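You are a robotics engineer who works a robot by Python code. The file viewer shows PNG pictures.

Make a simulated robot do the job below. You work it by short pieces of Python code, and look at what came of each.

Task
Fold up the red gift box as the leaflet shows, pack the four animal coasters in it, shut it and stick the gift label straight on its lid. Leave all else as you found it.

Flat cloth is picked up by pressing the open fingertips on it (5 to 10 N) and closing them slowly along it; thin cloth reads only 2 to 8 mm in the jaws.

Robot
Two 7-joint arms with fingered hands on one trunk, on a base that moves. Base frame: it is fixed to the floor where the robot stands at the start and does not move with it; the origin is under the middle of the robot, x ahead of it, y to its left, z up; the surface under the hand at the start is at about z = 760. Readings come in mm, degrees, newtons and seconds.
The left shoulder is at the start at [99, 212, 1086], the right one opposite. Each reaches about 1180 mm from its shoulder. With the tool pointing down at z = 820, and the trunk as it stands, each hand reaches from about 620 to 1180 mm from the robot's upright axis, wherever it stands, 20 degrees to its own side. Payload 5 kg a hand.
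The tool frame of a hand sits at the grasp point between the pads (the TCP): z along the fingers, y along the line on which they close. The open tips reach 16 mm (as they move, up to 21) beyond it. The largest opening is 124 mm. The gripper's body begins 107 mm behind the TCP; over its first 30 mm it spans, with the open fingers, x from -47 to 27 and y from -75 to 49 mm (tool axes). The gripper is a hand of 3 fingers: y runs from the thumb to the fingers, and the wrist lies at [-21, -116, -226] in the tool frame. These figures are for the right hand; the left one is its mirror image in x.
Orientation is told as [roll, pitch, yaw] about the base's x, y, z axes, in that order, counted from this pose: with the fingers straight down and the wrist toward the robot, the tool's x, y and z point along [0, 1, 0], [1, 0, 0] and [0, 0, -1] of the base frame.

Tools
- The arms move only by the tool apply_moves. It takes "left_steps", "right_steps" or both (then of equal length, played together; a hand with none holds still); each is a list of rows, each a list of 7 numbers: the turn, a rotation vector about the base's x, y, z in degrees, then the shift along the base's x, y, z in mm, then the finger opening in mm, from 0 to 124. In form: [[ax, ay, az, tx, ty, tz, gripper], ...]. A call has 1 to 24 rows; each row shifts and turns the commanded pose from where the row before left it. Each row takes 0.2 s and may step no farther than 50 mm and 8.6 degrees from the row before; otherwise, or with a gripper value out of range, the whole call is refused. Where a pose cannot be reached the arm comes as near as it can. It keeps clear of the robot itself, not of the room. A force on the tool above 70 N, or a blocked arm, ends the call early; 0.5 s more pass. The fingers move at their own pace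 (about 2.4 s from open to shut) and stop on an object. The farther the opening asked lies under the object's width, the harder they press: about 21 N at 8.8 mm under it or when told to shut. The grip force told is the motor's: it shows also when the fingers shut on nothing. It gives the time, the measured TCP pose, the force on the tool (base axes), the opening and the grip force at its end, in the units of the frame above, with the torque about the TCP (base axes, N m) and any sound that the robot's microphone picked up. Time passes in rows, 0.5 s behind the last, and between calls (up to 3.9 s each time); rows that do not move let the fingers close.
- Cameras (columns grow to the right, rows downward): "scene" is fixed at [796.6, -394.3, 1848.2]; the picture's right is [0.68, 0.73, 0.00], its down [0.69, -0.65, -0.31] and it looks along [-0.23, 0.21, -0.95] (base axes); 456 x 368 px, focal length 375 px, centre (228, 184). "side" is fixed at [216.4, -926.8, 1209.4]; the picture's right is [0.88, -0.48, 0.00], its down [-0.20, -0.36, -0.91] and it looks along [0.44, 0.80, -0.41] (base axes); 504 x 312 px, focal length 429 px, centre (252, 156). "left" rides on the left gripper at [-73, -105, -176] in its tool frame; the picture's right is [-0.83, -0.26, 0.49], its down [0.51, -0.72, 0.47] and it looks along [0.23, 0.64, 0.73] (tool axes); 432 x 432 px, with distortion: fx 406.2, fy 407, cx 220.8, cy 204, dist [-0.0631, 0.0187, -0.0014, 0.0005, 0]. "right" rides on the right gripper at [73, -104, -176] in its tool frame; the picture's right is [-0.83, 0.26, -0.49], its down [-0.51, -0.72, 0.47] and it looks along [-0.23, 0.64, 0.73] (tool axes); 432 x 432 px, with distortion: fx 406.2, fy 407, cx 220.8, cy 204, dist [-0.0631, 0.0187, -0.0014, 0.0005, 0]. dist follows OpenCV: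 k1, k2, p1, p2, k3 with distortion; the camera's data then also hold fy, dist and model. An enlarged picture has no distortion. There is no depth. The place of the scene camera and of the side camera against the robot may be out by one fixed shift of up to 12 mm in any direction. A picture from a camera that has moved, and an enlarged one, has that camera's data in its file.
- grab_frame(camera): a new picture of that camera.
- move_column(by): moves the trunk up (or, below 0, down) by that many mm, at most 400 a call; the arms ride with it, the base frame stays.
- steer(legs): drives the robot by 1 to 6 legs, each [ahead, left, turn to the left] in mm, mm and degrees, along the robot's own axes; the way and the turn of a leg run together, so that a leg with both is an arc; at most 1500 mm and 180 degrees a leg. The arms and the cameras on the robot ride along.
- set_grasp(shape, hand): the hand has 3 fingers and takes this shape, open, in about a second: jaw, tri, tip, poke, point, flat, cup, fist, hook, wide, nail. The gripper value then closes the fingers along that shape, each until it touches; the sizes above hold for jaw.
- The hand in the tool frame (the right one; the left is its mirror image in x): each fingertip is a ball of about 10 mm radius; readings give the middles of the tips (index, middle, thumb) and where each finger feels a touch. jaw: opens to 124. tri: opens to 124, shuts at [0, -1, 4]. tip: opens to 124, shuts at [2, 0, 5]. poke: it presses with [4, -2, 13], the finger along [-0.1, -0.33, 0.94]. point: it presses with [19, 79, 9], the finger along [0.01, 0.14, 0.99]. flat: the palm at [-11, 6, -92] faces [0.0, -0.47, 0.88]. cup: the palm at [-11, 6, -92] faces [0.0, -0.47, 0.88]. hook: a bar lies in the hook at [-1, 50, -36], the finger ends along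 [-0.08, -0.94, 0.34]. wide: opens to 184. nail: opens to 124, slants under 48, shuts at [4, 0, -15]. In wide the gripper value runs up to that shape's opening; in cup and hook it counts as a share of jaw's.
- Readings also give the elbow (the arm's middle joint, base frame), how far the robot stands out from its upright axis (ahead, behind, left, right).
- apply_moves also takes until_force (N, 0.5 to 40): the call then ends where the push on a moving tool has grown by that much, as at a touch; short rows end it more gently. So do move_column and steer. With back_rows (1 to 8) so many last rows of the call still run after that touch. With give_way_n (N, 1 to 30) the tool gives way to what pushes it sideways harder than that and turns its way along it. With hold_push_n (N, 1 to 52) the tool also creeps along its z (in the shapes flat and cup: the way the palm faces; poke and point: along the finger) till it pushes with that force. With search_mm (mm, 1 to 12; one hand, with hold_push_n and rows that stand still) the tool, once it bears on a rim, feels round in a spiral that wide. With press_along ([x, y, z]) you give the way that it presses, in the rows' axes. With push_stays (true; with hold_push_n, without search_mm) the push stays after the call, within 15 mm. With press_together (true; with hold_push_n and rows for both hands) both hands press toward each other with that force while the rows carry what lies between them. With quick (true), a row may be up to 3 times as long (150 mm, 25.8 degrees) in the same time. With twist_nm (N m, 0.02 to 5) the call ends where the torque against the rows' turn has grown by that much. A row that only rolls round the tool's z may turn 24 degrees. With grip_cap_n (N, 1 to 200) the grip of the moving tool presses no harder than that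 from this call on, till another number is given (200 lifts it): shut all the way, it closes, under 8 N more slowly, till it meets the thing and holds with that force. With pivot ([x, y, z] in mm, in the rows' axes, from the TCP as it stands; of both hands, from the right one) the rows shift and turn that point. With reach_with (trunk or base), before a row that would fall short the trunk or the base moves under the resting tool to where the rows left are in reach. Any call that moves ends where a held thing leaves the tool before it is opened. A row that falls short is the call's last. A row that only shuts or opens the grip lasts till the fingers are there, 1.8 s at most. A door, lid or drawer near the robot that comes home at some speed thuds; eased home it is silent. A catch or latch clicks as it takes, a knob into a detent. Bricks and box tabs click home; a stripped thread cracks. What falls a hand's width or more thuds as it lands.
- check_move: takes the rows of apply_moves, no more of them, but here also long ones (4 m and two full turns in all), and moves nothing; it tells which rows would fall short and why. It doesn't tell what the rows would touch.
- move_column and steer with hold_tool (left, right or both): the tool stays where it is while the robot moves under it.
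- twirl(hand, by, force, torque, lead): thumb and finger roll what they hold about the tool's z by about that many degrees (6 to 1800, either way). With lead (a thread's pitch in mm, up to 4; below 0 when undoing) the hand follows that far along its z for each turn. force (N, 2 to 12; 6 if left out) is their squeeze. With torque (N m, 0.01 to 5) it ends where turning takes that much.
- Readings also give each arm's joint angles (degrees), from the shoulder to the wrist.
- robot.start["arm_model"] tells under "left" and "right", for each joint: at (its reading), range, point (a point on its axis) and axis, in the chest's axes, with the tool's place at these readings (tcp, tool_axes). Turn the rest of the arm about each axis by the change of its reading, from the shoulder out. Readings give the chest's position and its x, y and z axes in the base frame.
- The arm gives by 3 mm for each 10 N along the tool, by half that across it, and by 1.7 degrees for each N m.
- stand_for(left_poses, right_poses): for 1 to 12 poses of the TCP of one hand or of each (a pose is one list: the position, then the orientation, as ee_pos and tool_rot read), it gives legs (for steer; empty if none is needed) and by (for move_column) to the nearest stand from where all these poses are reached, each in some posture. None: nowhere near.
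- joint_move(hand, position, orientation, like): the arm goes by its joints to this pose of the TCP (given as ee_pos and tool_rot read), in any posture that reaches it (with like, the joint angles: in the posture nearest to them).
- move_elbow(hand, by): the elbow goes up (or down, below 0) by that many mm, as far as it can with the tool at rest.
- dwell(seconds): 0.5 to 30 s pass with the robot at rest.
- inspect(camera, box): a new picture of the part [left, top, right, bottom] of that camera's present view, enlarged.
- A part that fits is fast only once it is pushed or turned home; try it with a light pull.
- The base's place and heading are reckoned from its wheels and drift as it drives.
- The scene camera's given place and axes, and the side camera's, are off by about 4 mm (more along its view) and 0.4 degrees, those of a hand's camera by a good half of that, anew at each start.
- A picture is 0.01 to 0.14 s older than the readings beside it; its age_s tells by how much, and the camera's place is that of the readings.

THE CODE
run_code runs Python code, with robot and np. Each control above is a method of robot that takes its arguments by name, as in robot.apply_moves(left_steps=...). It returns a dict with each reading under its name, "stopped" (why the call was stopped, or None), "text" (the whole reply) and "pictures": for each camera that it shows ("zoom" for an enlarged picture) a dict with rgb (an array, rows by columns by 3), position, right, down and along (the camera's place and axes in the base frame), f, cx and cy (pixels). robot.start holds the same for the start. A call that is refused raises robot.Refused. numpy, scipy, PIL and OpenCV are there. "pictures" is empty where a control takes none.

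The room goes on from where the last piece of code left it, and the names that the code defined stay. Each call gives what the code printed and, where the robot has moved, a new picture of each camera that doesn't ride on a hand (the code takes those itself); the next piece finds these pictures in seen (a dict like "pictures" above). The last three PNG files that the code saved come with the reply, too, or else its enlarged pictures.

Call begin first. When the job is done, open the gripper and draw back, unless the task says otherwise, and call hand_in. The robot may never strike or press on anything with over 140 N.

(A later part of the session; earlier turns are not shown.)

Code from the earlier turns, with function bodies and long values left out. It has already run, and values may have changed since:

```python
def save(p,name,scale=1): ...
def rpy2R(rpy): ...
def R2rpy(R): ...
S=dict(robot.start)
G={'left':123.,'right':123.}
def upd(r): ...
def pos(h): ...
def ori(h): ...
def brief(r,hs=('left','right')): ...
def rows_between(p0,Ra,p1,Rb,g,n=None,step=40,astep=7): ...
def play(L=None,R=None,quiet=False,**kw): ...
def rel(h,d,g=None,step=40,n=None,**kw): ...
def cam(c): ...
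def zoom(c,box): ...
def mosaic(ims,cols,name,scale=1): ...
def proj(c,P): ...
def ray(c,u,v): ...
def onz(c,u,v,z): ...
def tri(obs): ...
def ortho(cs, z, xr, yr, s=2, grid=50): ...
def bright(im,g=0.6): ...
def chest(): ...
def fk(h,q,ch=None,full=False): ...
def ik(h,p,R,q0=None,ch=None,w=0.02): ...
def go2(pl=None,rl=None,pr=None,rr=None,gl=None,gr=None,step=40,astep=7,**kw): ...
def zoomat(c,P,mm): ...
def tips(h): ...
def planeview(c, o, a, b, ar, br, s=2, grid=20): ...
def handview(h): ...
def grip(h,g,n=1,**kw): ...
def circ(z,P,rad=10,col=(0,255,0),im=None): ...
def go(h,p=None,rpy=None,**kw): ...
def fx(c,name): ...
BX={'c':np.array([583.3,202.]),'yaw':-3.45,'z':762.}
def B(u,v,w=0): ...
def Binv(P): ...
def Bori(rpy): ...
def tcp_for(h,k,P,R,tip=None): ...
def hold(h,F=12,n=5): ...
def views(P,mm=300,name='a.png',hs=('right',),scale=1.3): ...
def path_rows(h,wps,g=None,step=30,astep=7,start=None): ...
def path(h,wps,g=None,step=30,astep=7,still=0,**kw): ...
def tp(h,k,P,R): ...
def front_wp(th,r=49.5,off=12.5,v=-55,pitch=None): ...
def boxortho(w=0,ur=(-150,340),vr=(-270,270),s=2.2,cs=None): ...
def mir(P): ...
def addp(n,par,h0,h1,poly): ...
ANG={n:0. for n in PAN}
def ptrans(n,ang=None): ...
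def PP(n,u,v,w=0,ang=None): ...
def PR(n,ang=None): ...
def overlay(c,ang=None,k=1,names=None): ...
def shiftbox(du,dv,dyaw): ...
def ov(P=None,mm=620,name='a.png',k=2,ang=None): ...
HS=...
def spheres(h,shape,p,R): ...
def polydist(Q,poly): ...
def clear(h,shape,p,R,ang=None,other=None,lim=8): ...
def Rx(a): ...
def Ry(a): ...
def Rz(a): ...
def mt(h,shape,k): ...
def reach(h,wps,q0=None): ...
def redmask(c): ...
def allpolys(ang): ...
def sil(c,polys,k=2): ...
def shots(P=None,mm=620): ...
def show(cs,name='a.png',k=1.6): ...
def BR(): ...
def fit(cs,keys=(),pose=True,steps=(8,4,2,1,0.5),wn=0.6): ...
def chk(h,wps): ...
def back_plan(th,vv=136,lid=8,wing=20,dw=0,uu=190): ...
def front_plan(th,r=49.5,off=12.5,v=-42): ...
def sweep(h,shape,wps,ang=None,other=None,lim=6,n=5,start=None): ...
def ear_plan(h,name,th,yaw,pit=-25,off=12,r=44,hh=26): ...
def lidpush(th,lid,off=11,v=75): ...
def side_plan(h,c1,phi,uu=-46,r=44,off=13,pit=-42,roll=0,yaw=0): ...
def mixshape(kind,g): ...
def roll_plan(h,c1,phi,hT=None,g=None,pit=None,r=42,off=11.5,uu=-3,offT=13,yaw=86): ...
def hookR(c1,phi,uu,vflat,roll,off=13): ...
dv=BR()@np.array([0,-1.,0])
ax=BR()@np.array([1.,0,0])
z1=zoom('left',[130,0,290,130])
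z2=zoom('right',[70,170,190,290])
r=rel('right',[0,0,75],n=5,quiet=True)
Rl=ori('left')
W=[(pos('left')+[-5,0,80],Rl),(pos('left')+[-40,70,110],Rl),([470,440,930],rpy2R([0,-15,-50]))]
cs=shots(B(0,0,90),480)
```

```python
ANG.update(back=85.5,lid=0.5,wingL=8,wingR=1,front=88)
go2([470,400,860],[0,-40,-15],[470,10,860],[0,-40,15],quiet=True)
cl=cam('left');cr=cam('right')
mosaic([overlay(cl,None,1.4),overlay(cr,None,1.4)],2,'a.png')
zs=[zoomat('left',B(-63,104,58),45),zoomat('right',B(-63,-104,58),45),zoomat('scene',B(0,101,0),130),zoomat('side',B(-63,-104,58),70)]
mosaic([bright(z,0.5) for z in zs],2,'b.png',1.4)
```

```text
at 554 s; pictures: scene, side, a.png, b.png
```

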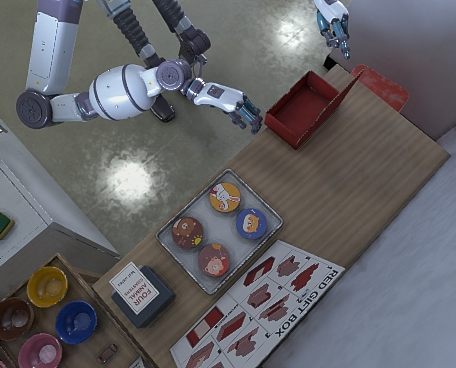

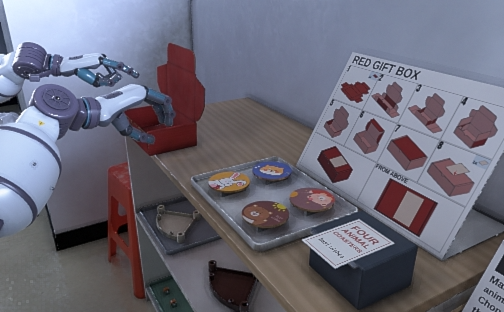

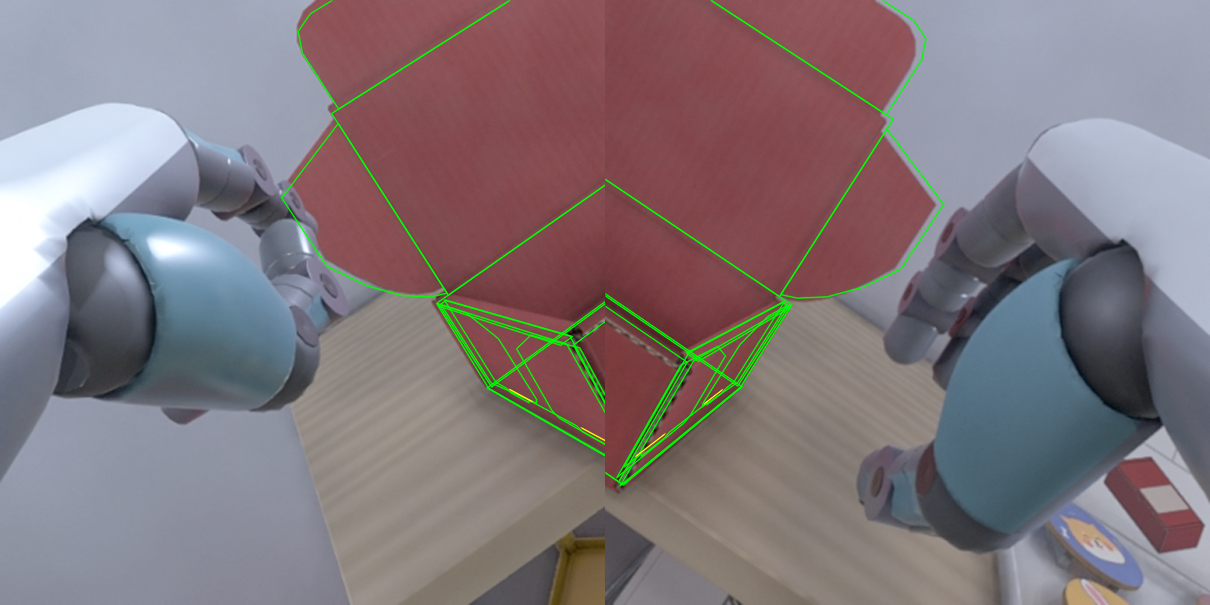

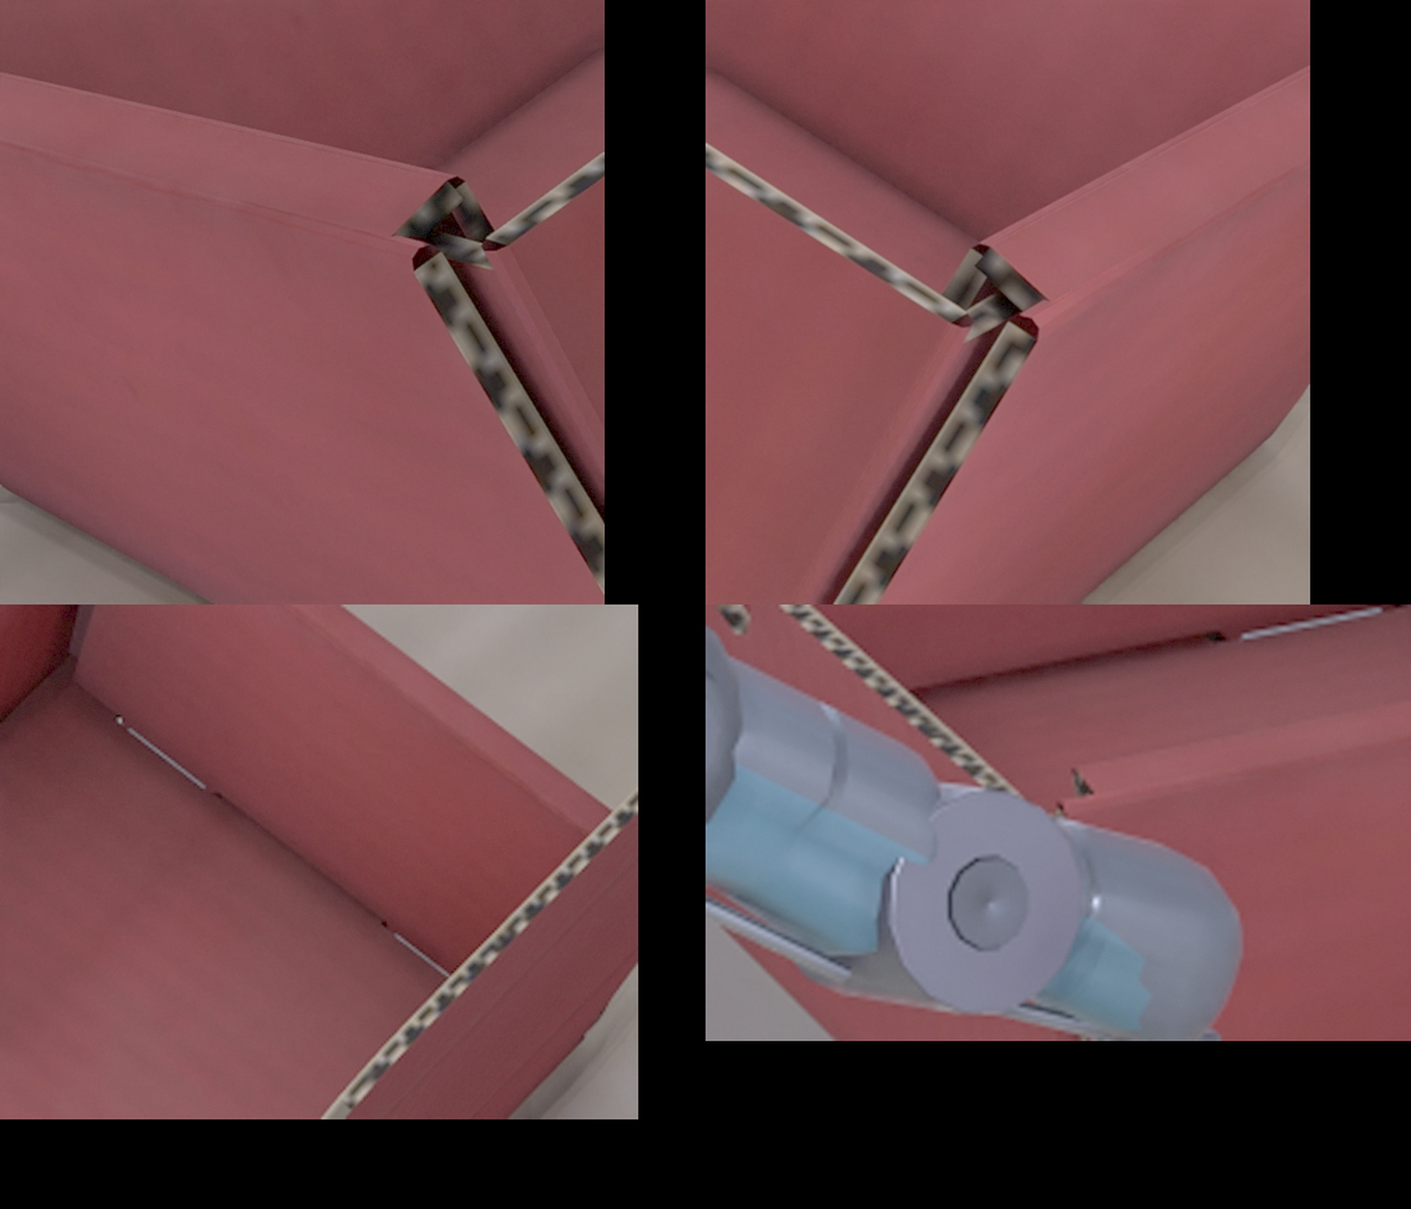

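```python
def snd(r): 
    x=[l for l in r['text'].split('\n') if any(k in l.lower() for k in ('sound','click','hear','thud','microphone'))]
    if x: print('SOUND',x)
_upd=upd
def upd(r): snd(r);return _upd(r)
go2([470,400,900],[0,-15,-55],[470,10,900],[0,-15,55],quiet=True)
for h in ('left','right'):
    upd(robot.set_grasp(shape='tip',hand=h));G[h]=100
r=play(L=[[0]*6+[100]]*3,R=[[0]*6+[100]]*3,quiet=True)
def presspose(h,dw):
    sg=1 if h=='left' else -1;R=Bori([0,0,-sg*84])
    return (tcp_for(h,0,B(-3,sg*102,66+dw),R,[sg*13,23,-22]),R)
for h in ('left','right'):
    print(clear(h,mixshape('tip',100),*presspose(h,0),lim=12))
print(clear('left',mixshape('tip',100),*presspose('left',0),other=('right','tmp',*presspose('right',0)),lim=40))
for h in ('left','right'): sweep(h,'tmp',[presspose(h,55),presspose(h,12)])
r=go2(*presspose('left',55),*presspose('right',55),quiet=True)
r=go2(*presspose('left',12),*presspose('right',12),step=15)
mosaic([bright(cam('left')),bright(cam('right'))],2,'a.png',1.4)
```

```text
md1/inL:1 md1/topL:1 md1/outL:1 md2/topL:7 md2/outL:7 md0/topL:9 md0/inL:9 md2/inL:12
md1/inR:1 md1/topR:1 md1/outR:1 md2/topR:7 md2/outR:7 md0/inR:9 md0/topR:9 md2/inR:12
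md1/inL:1 md1/topL:1 md1/outL:1 md2/topL:7 md2/outL:7 md0/topL:9 md0/inL:9 md2/inL:12 md0/outL:15 md1/feL:18 md1/beL:19 md2/feL:22 ix1/inL:23 ix1/topL:23 ix2/inL:23 md0/beL:24 md0/feL:24 ix2/topL:24 md2/beL:25 ix1/feL:26 ix2/feL:27 ix1/outL:29 ix0/topL:29 ix0/inL:29 ix2/outL:29 ix2/base:30 ix2/table:33 ix2/beL:33 ix0/outL:34 th2/table:34 ix1/beL:35 ix0/feL:35 ix1/front:39
t=563.3 stop=None
 left p=[505.0, 324.7, 819.1] rot=[0.1, 0.2, -82.2] F=[-0.4, 0.5, 0.5] T=[-0.03, 0.01, 0.02] w=98.0 ff=0.0
 right p=[514.9, 79.5, 822.3] rot=[-0.1, -0.1, 86.2] F=[0.0, -0.1, -0.1] T=[-0.02, -0.01, -0.02] w=99.7 ff=0.0
  +left joints allow a turn about the tool's z of: [140.0, -190.0]
  +right joints allow a turn about the tool's z of: [190.0, -140.0]
at 563 s; pictures: scene, side, a.png
```

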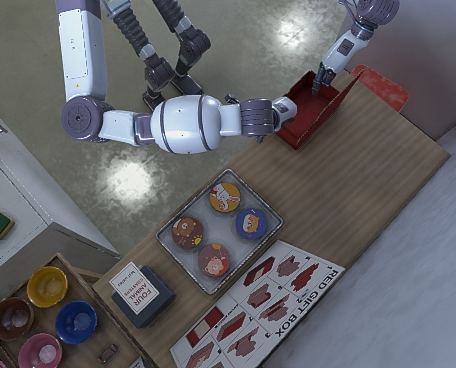

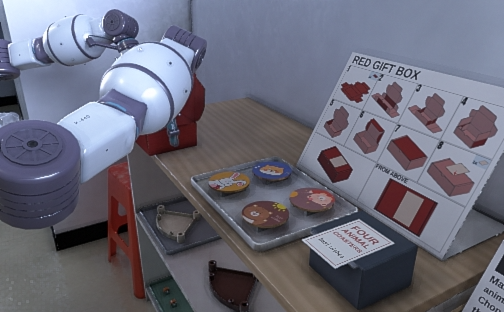

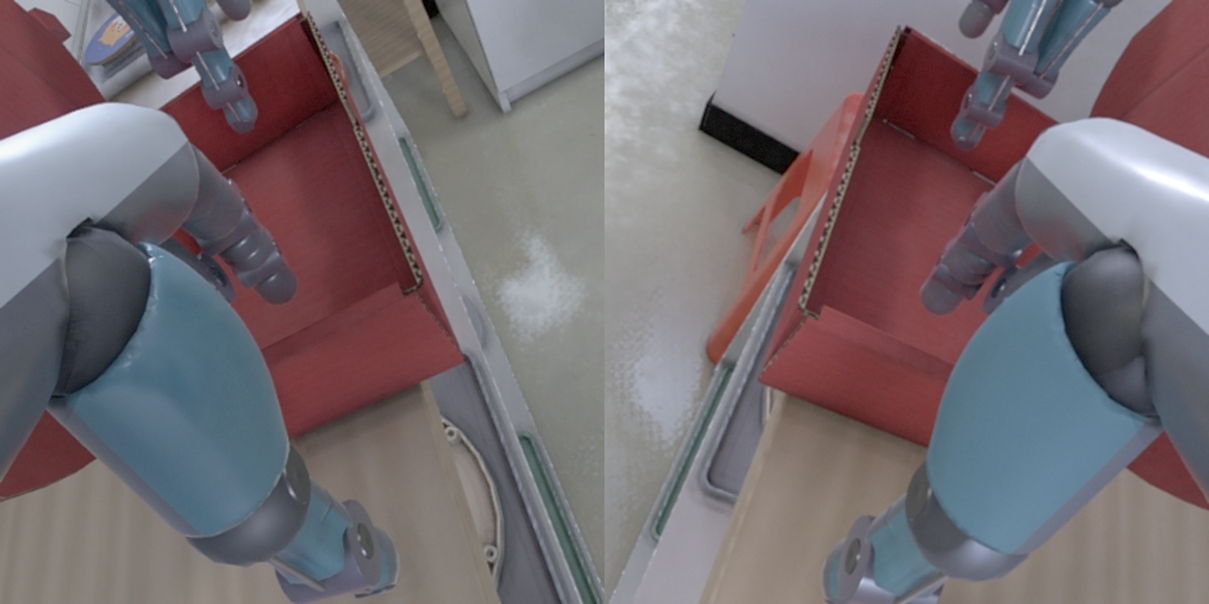

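```python
ims=[]
for h,o,sg in (('left','right',1),('right','left',-1)):
    ims.append(bright(zoomat(o,B(-30,sg*100,5),75),0.5))
    r=rel(h,[0,0,-20],n=10,until_force=3,quiet=True);print(h,'touch',pos(h),r.get(h+'_touch'))
    r=play(**{h[0].upper():[[0]*6+[100]]*10},hold_push_n=18,press_along=[0,0,-1],push_stays=True)
    ims.append(bright(zoomat(o,B(-30,sg*100,5),75),0.5))
    r=rel(h,[0,0,20],n=3,quiet=True)
    ims.append(bright(zoomat(o,B(-30,sg*100,5),75),0.5))
mosaic(ims,3,'a.png',1.2)
```

```text
left touch [505.8 323.2 800.8] [None, [15.4, 20.5, -26.0], None]
SOUND ['heard: click, click']
t=568.1 stop=None
 left p=[507.1, 323.4, 798.0] rot=[0.8, -0.5, -82.0] F=[-1.1, -1.9, 17.7] T=[-0.23, -0.35, -0.02] w=97.9 ff=0.0
  +left_mean force: [-0.41, -1.38, 14.39]
  +left_still pressing with: 18
  +left_touch: [None, [15.5, 18.1, -26.5], None]
  +right_mean force: [-0.13, -0.01, 0.16]
  +left joints allow a turn about the tool's z of: [140.0, -190.0]
  +heard: click, click
right touch [514.   79.3 801.9] None
t=574.0 stop=None
 right p=[514.7, 80.5, 798.4] rot=[-0.9, -1.0, 86.2] F=[-1.6, 0.4, 17.9] T=[0.36, -0.35, 0.03] w=99.7 ff=0.0
  +left_mean force: [0.03, -0.01, 0.11]
  +right_mean force: [0.1, 0.73, 14.79]
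  +right_still pressing with: 18
  +right_touch: [None, [-15.2, 20.6, -27.4], None]
  +right joints allow a turn about the tool's z of: [190.0, -140.0]
at 575 s; pictures: scene, side, a.png
```

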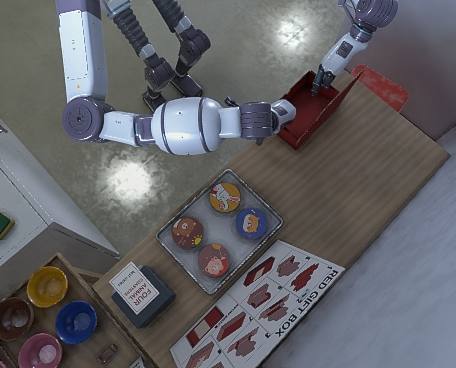

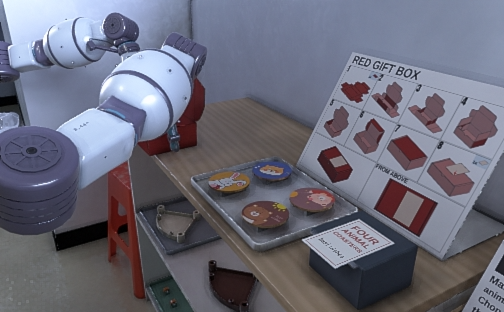

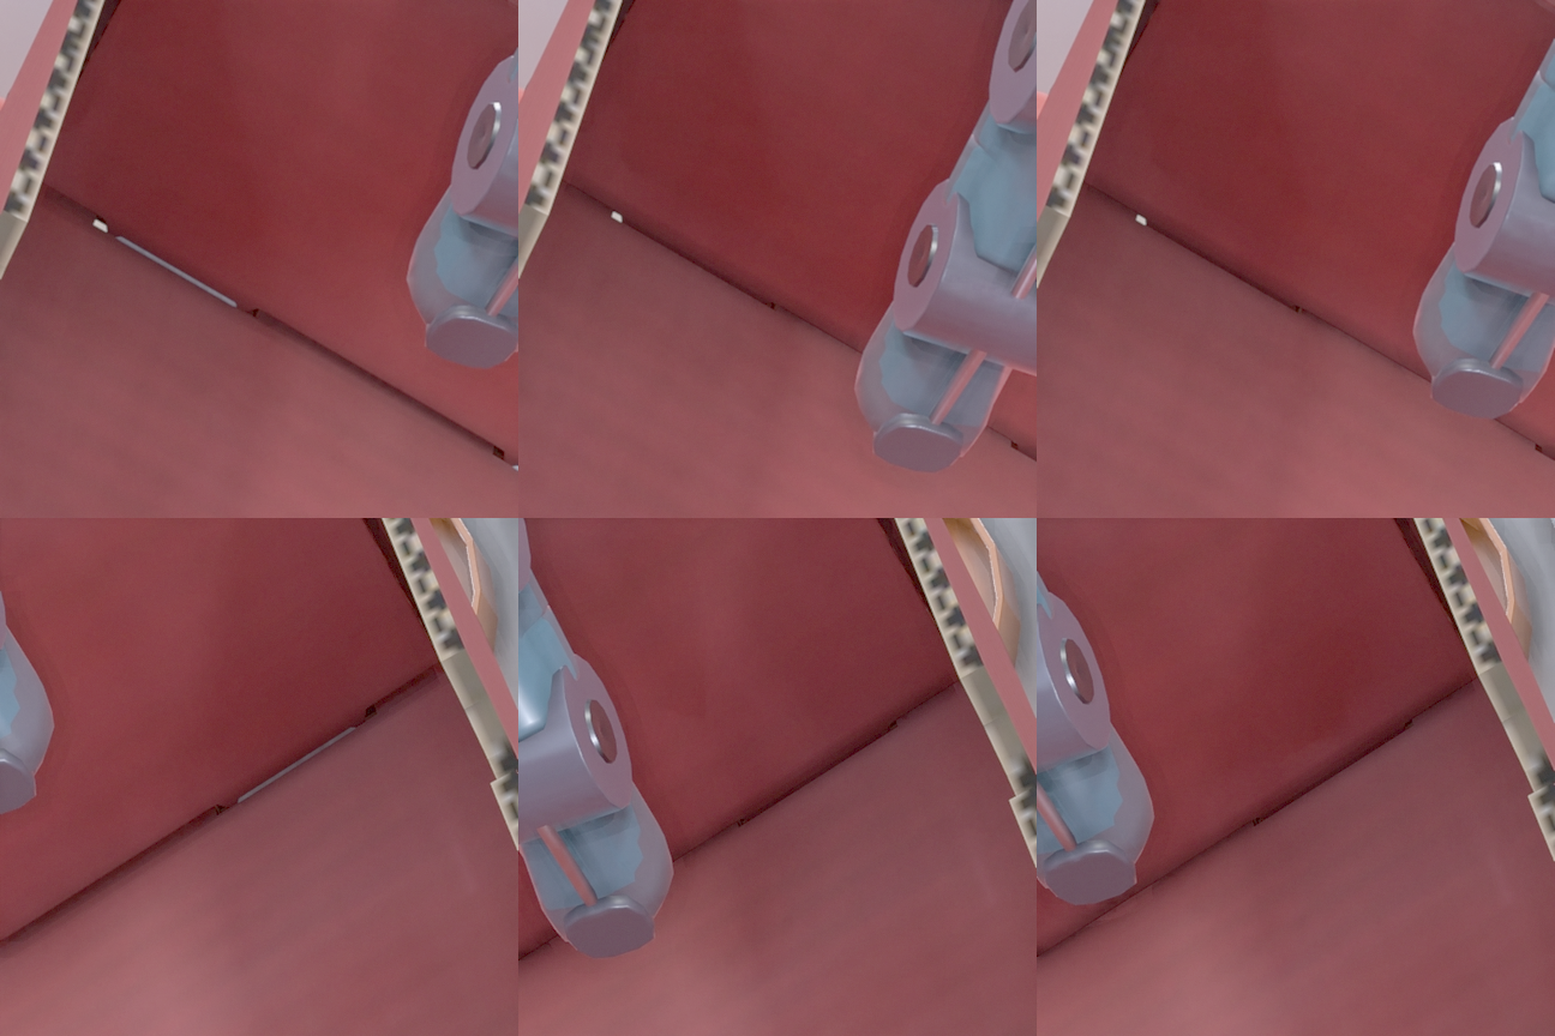

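```python
print(pos('left'), pos('right'), G)
r=play(L=[[0,0,0,0,0,14,100]]*3,R=[[0,0,0,0,0,14,100]]*3)
zs=[zoomat('right',B(-35,100,2),50),zoomat('right',B(35,100,2),50),zoomat('left',B(-35,-100,2),50),zoomat('left',B(35,-100,2),50),zoomat('left',B(-63,104,60),40),zoomat('right',B(-63,-104,60),40)]
mosaic([bright(z,0.45) for z in zs],3,'a.png',1.2)
```

```text
[504.3 323.5 809.3] [514.6  79.7 807.3] {'left': 100.0, 'right': 100.0}
t=576.0 stop=None
 left p=[506.6, 324.8, 851.5] rot=[0.2, 0.1, -82.1] F=[0.1, -0.8, 0.7] T=[0.02, 0.0, 0.01] w=97.9 ff=0.1
 right p=[514.7, 77.5, 850.8] rot=[-0.3, -0.2, 86.2] F=[-0.1, 0.1, 0.2] T=[-0.01, 0.01, 0.03] w=99.7 ff=0.0
  +left joints allow a turn about the tool's z of: [140.0, -190.0]
  +right joints allow a turn about the tool's z of: [190.0, -140.0]
at 576 s; pictures: scene, side, a.png
```

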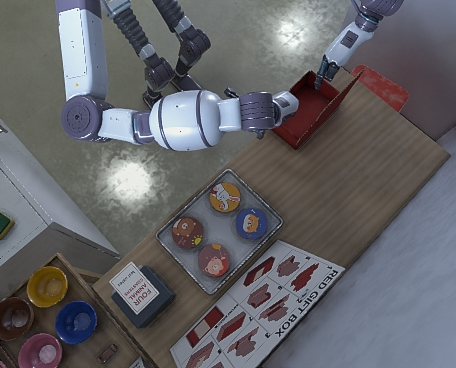

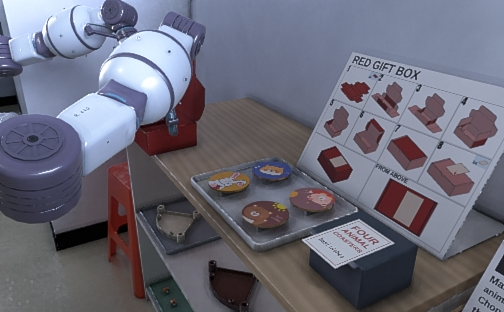

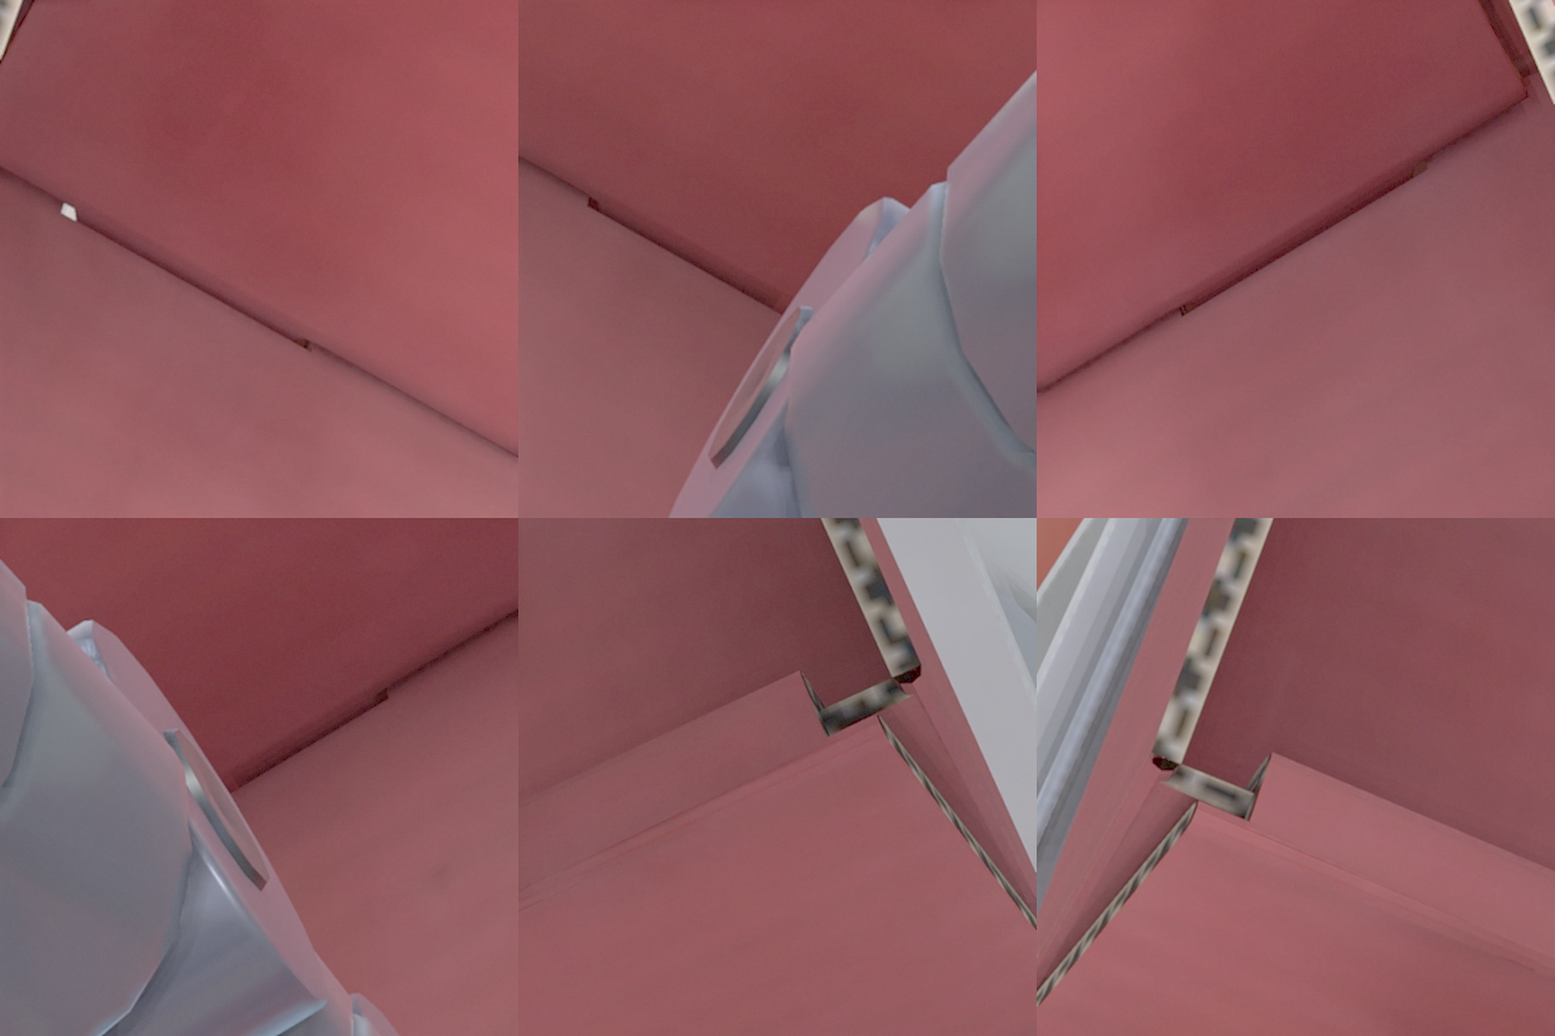

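```python
go('right',*presspose('right',6)[:1],R=presspose('right',6)[1],step=15,quiet=True)
r=rel('right',[0,0,-16],n=8,until_force=3);print(pos('right'))
r=play(R=[[0]*6+[100]]*14,hold_push_n=30,press_along=[0,0,-1],push_stays=True)
a=bright(zoomat('left',B(-35,-100,2),50),0.45)
r=upd(robot.dwell(seconds=1.5));brief(r,['right'])
r=rel('right',[0,0,25],n=4,quiet=True);r=rel('right',[0,0,35],n=2,quiet=True)
b=bright(zoomat('left',B(-35,-100,2),50),0.45)
mosaic([a,b],2,'a.png',1.4)
```

```text
t=579.3 stop=stopped in row 8 (right hand): the force on the tool changed by as much as was asked; the commanded pose now lies on the row's line, as far along as the tool got
 right p=[515.0, 80.5, 799.5] rot=[-0.1, 0.1, 86.3] F=[-0.9, 0.0, -0.1] T=[-0.02, -0.04, 0.02] w=99.7 ff=0.0
  +right_touch: [None, [-15.9, 22.1, -27.0], None]
  +right joints allow a turn about the tool's z of: [190.0, -140.0]
  +stopped in row 8 (right hand): the force on the tool changed by as much as was asked; the commanded pose now lies on the row's line, as far along as the tool got
[515.   80.5 799.5]
t=582.5 stop=None
 right p=[515.2, 80.2, 797.1] rot=[-1.1, -1.4, 86.2] F=[-1.9, -1.5, 31.0] T=[0.52, -0.53, 0.0] w=99.7 ff=0.0
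  +left_mean force: [0.01, -0.01, -0.04]
  +right_mean force: [0.54, 0.61, 25.85]
  +right_still pressing with: 30
  +right_touch: [None, [-15.8, 17.0, -27.0], None]
  +right joints allow a turn about the tool's z of: [190.0, -140.0]
t=584.0 stop=None
 right p=[515.3, 80.1, 797.4] rot=[-1.1, -1.4, 86.2] F=[-0.9, -1.1, 31.1] T=[0.54, -0.55, 0.0] w=99.7 ff=0.1
  +left_mean force: [-0.05, 0.04, -0.05]
  +right_mean force: [-2.8, -1.96, 30.87]
  +right_still pressing with: 30
  +right_touch: [None, [-14.9, 16.7, -27.0], None]
at 586 s; pictures: scene, side, a.png
```

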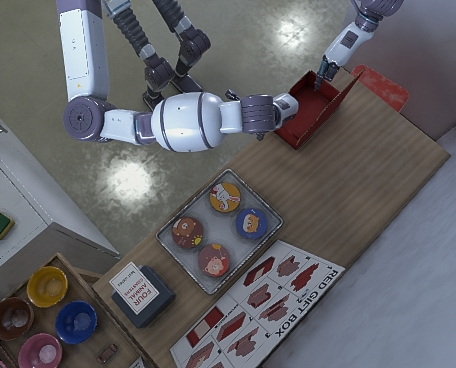

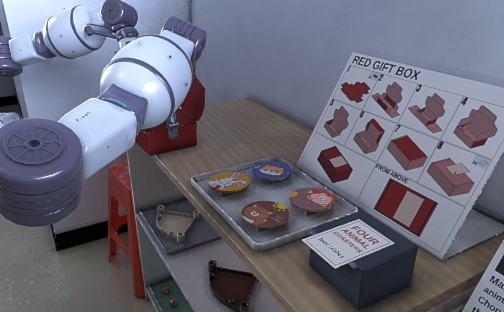

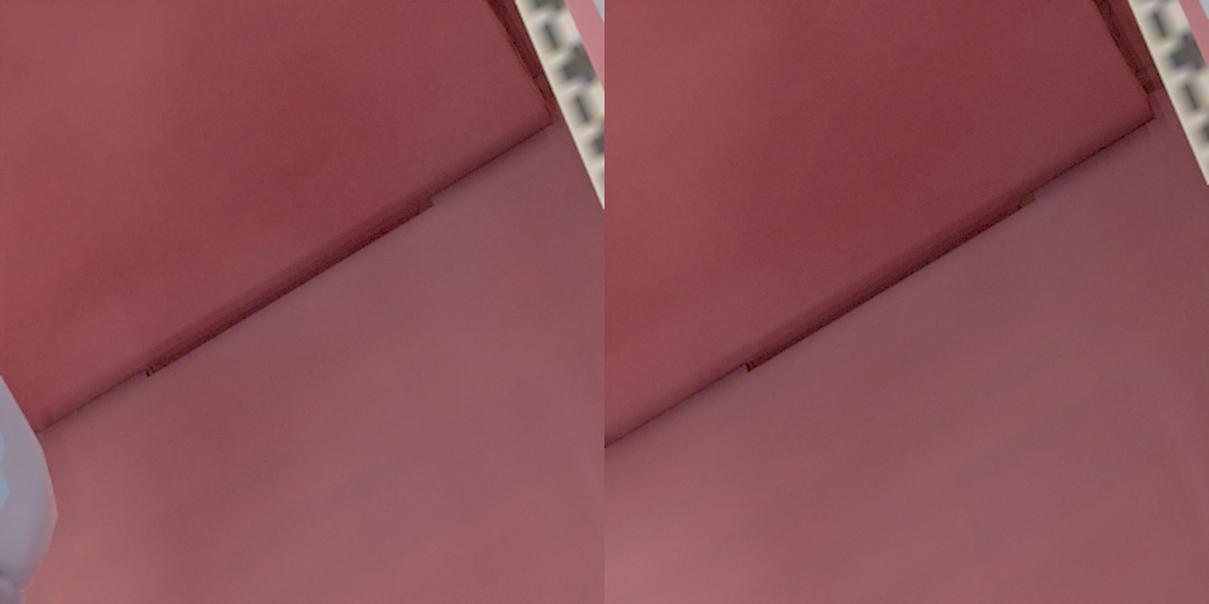

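```python
print(BX, ANG)
print(pos('left'),ori('left'),pos('right'),ori('right'),G)
print(S.keys())
```

```text
{'c': array([528.22820862, 202.81141422]), 'yaw': 2.2004542421754207, 'z': 763, 'pitch': 0, 'roll': 0} {'base': 0.0, 'front': 88, 'back': 85.5, 'lid': 0.5, 'tuck': 0, 'feL': 90, 'beL': 90, 'wingL': 8, 'outL': 90, 'topL': 90, 'inL': 90, 'feR': 90, 'beR': 90, 'wingR': 1, 'outR': 90, 'topR': 90, 'inR': 90}
[506.5 325.3 851.6] [[ 0.9905051   0.13744371  0.00297776]
 [ 0.13743164 -0.99050343  0.00393727]
 [ 0.00349063 -0.00349065 -0.99998782]] [514.8  80.2 839.7] [[-0.99766998  0.06801519 -0.00534255]
 [ 0.06802348  0.99768276 -0.00138514]
 [ 0.00523596 -0.00174533 -0.99998477]] {'left': 100.0, 'right': 100.0}
dict_keys(['stopped', 'text', 'clock', 'left_ee_pos', 'left_tool_rot', 'left_force', 'left_torque', 'left_gripper_width', 'left_finger_force', 'left_shape', 'left_fingertips', 'left_joint angles', 'left_elbow', 'right_ee_pos', 'right_tool_rot', 'right_force', 'right_torque', 'right_gripper_width', 'right_finger_force', 'right_shape', 'right_fingertips', 'right_joint angles', 'right_elbow', 'trunk travel left (down, up)', 'robot x, y, heading', 'stands out', 'chest position', 'chest axes', 'pictures', 'arm_model', "right joints allow a turn about the tool's z of", "left joints allow a turn about the tool's z of", 'left_mean force', 'right_mean force', 'right hand out of reach, approached as far as the arm can', 'left_touch', 'stopped in row 7 (left hand)', 'left_still pressing with', 'right_touch', 'stopped in row 10 (right hand)', 'right_still pressing with', 'stopped in row 10 (left hand)', 'stopped in row 12 (right hand)', 'stopped in row 11 (right hand)', 'stopped in row 9 (right hand)', 'left hand out of reach, approached as far as the arm can', 'stopped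 in row 11 (left hand)', 'heard', 'stopped in row 8 (right hand)'])
at 586 s; pictures: none, as the robot has not moved
```

```python
r=play(L=[[0,0,0,0,0,30,100]]*4,R=[[0,0,0,0,0,33,100]]*4)
print(pos('left'),pos('right'))
```

```text
t=588.1 stop=None
 left p=[504.0, 326.8, 971.5] rot=[0.2, 0.2, -82.1] F=[0.0, -0.8, 0.2] T=[0.02, 0.0, 0.0] w=97.9 ff=0.1
 right p=[514.3, 80.3, 971.5] rot=[0.3, 0.1, 86.1] F=[-0.5, 0.6, -0.4] T=[0.03, 0.02, 0.03] w=99.7 ff=0.1
  +left joints allow a turn about the tool's z of: [140.0, -200.0]
  +right joints allow a turn about the tool's z of: [220.0, -140.0]
[504.  326.8 971.5] [514.3  80.3 971.5]
at 588 s; pictures: scene, side
```

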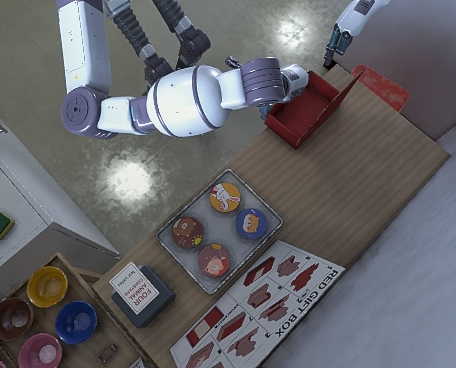

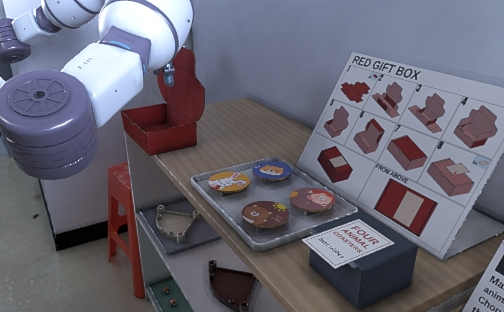

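```python
z=zoom('side',[300,50,504,260]); save(z,'a.png')
```

```text
at 588 s; pictures: a.png
```

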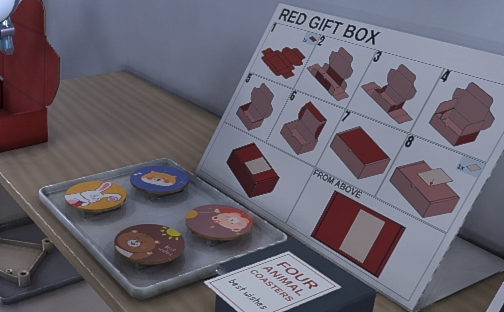

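```python
z1=zoom('side',[315,95,415,157]); z2=zoom('side',[395,125,495,187]); z3=zoom('side',[305,135,405,197]); z4=zoom('side',[355,175,455,237])
mosaic([z1,z2,z3,z4],2,'a.png',1.3)
```

```text
at 588 s; pictures: a.png
```

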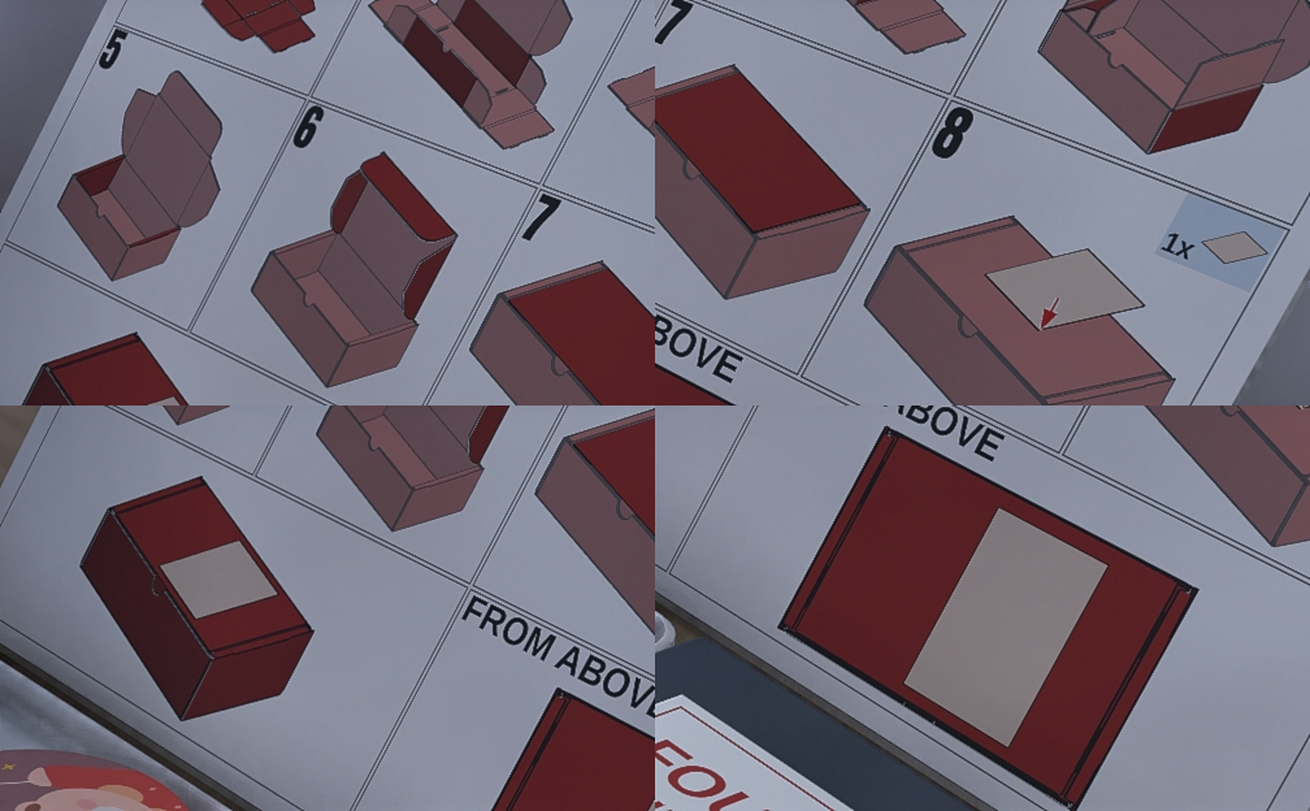

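```python
for k in ['point','jaw120','jaw40','wide','tip120','tip60','tip0','poke']: print(k,HS[k])
cs=shots(B(0,0,80),520)
show(cs,'a.png')
```

```text
point ([(10, -15, -60), (18, 20, -38), (23, 38, -31)], [(17, 67, -50), (18, 75, -21), (19, 79, 0)], [(-13, 29, -31), (-13, -6, -42), (-13, -8, -69)])
jaw120 ([(5, -48, -61), (2, -62, -20), (0, -72, 2)], [(12, 60, -45), (10, 68, -15), (9, 71, 4)], [(-14, 80, -45), (-15, 81, -9), (-16, 71, 5)])
jaw40 ([(5, -44, -61), (2, -38, -18), (0, -30, 4)], [(12, 42, -40), (10, 36, -12), (9, 29, 5)], [(-14, 62, -35), (-15, 47, -2), (-15, 28, 6)])
wide ([(5, -53, -59), (2, -80, -26), (0, -103, -20)], [(12, 84, -64), (10, 98, -38), (8, 102, -19)], [(-14, 98, -68), (-15, 110, -34), (-16, 102, -17)])
tip120 ([(5, -50, -61), (2, -65, -20), (0, -72, 2)], [(10, 55, -43), (4, 60, -12), (1, 66, 5)], [(-13, 42, -30), (-13, 5, -32), (-13, -4, -57)])
tip60 ([(5, -49, -61), (2, -47, -18), (0, -40, 2)], [(10, 53, -42), (4, 48, -11), (0, 39, 4)], [(-13, 42, -30), (-13, 5, -32), (-13, -4, -57)])
tip0 ([(5, -30, -59), (2, -16, -19), (0, -10, 3.5)], [(10, 22, -45), (6, 12, -12), (4, 5, 5)], [(-13, 42, -30), (-13, 5, -32), (-13, -4, -57)])
poke ([(8, -50, -61), (10, -21, -31), (9, -4, -49)], [(10, 20, -46), (6, 8, -14), (4, 1, 4)], [(-13, 42, -30), (-13, 5, -32), (-13, -4, -57)])
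at 588 s; pictures: a.png
```

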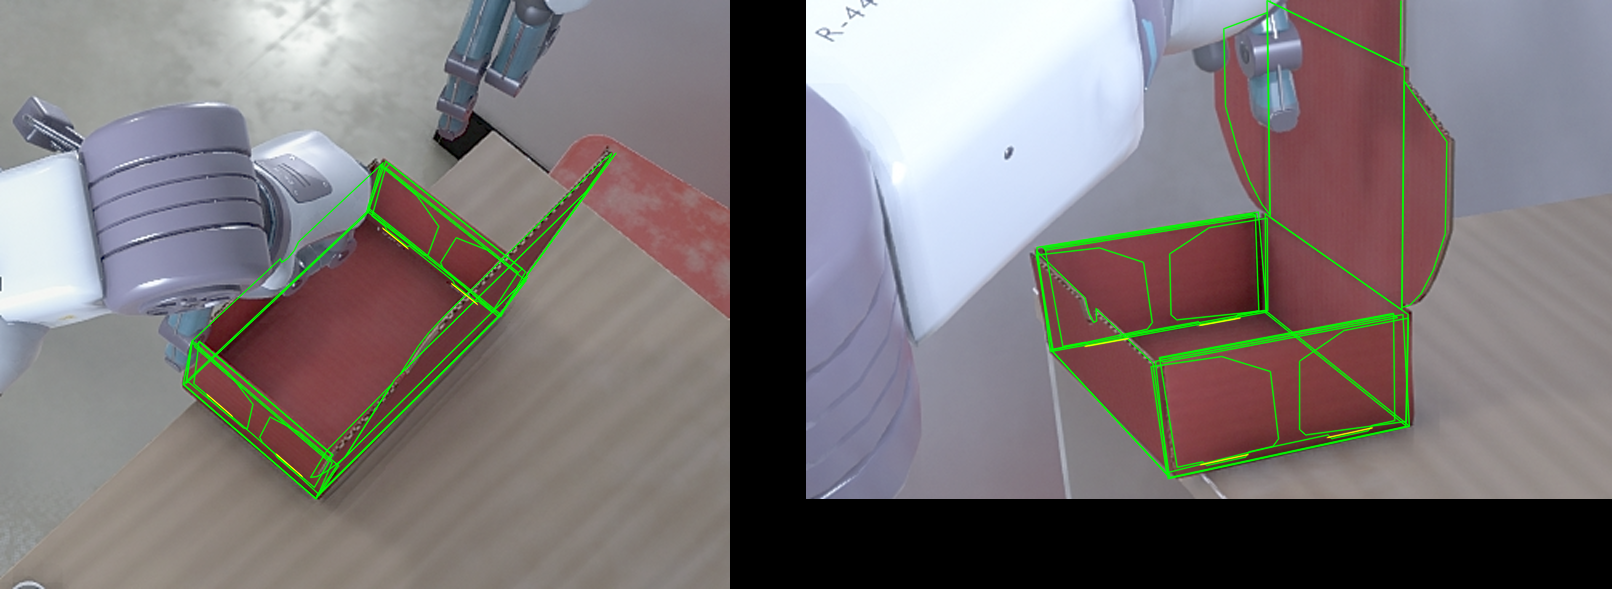

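```python
for h in ('left','right'):
    r=upd(robot.set_grasp(shape='point',hand=h)); G[h]=float(r[h+'_gripper_width']) if False else G[h]
    print(h,r[h+'_gripper_width'],r[h+'_fingertips'])
RL=rpy2R([0,-12,-75]);RR=rpy2R([0,-12,75])
RL=Ry(-15)@rpy2R([0,0,-78]) if np.shape(Ry(1))==(3,3) else None
RR=Ry(-15)@rpy2R([0,0,78])
print(RL[:,2],RR[:,2])
for h,R,s in (('left',RL,1),('right',RR,-1)):
    for x in (435,448):
        p=tcp_for(h,0,[x,200+s*75,763+45],R); print(h,p.round(),clear(h,'point',p,R,lim=15),reach(h,[(p,R)])[0])
```

```text
left 0.0 [[-18.3, 85.2, -2.3], [13.8, -10.5, -62.6], [-27.6, 47.0, -26.5]]
right 0.0 [[19.4, 80.1, -1.9], [-13.6, -9.1, -63.1], [24.3, 39.6, -32.6]]
[ 0.25881905  0.         -0.96592583] [ 0.25881905  0.         -0.96592583]
left [437. 354. 809.] ix2/front:12 ['e0 m26 el[69, 787, 975]']
left [450. 354. 809.] ix2/front:-1 ix1/front:3 md0/outL:15 md0/topL:15 ['e0 m28 el[77, 781, 973]']
right [438.  43. 807.]  ['e0 m25 el[102, -419, 968]']
right [451.  43. 807.] ix2/front:4 ix1/front:8 ['e0 m27 el[109, -413, 966]']
at 591 s; pictures: scene, side
```

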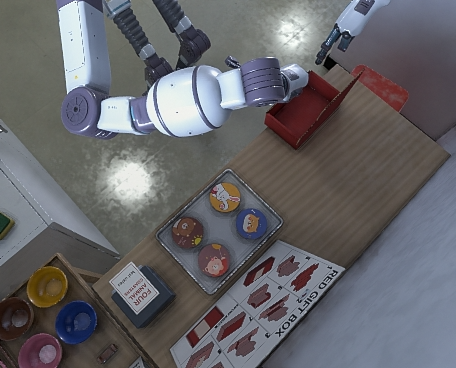

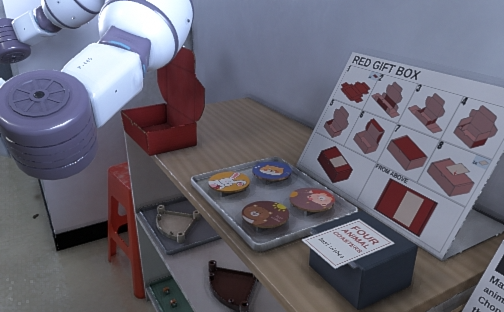

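```python
G['left']=G['right']=0
play(L=[[0]*7]*3,R=[[0]*7]*3,quiet=True); print(S['left_fingertips'],S['right_fingertips'])
def two(x,z): return tcp_for('left',0,[x,275,z],RL),tcp_for('right',0,[x,125,z],RR)
a,b=two(432,900); go2(a,RL,b,RR,quiet=True)
a,b=two(432,806); go2(a,RL,b,RR,step=25)
print(tips('left')[0],tips('right')[0])
```

```text
[[-18.9, 76.6, 0.0], [13.9, -8.5, -68.2], [-23.7, 37.0, -32.7]] [[18.9, 77.2, -0.6], [-14.1, -9.3, -68.7], [22.7, 37.7, -32.6]]
t=600.4 stop=None
 left p=[436.8, 351.5, 805.3] rot=[14.7, -3.2, -78.5] F=[0.6, -0.1, -0.2] T=[0.03, 0.0, 0.0] w=0.0 ff=0.1
 right p=[434.5, 48.7, 806.2] rot=[-14.7, -3.0, 78.6] F=[-0.2, -0.6, -0.2] T=[0.01, 0.03, -0.01] w=119.0 ff=0.0
  +left joints allow a turn about the tool's z of: [170.0, -120.0]
  +right joints allow a turn about the tool's z of: [110.0, -180.0]
[434.18679001 272.6477435  804.78738026] [431.71190213 128.13303949 806.03044874]
at 600 s; pictures: scene, side
```

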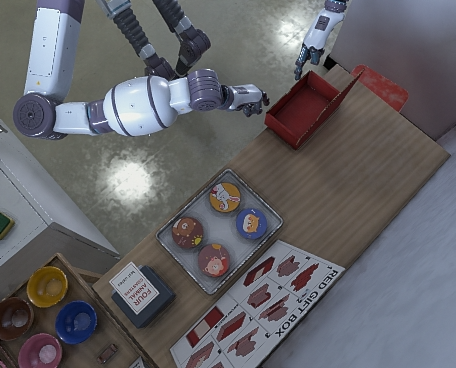

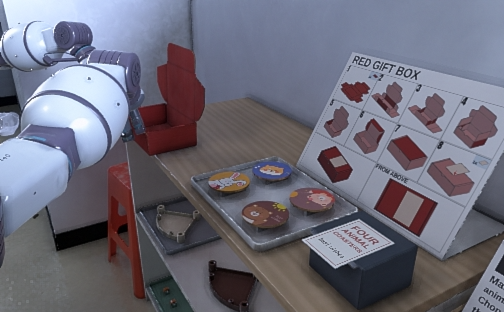

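```python
a,b=two(513,806); go2(a,RL,b,RR,step=6)
print(tips('left')[0],tips('right')[0])
tl,tr=tips('left')[0].copy(),tips('right')[0].copy()
play(L=[[0,0,0,-15,0,0,0]]+[[0,0,0,-8,10,35,0]]*4,R=[[0,0,0,-15,0,0,0]]+[[0,0,0,-8,-25,35,0]]*4,quiet=True)
BX['c']=np.array([590.,203]);BX['yaw']=0
cs=shots(B(0,0,80),520); fit(cs,('lid',)); show(cs,'a.png')
```

```text
t=603.7 stop=None
 left p=[514.5, 354.7, 807.4] rot=[14.6, -3.2, -78.5] F=[0.9, -1.0, 0.4] T=[0.01, 0.04, 0.03] w=0.0 ff=0.1
 right p=[515.1, 46.5, 806.1] rot=[-14.6, -3.1, 78.2] F=[-1.3, 0.8, 0.0] T=[-0.01, 0.01, 0.01] w=119.0 ff=0.0
  +left joints allow a turn about the tool's z of: [160.0, -130.0]
  +right joints allow a turn about the tool's z of: [170.0, -160.0]
[511.87825953 275.84782596 806.91924478] [512.85901862 125.95053805 806.09752081]
fit [594.5 202.5] 0.8 {'lid': 2.0} 9269
at 605 s; pictures: scene, side, a.png
```

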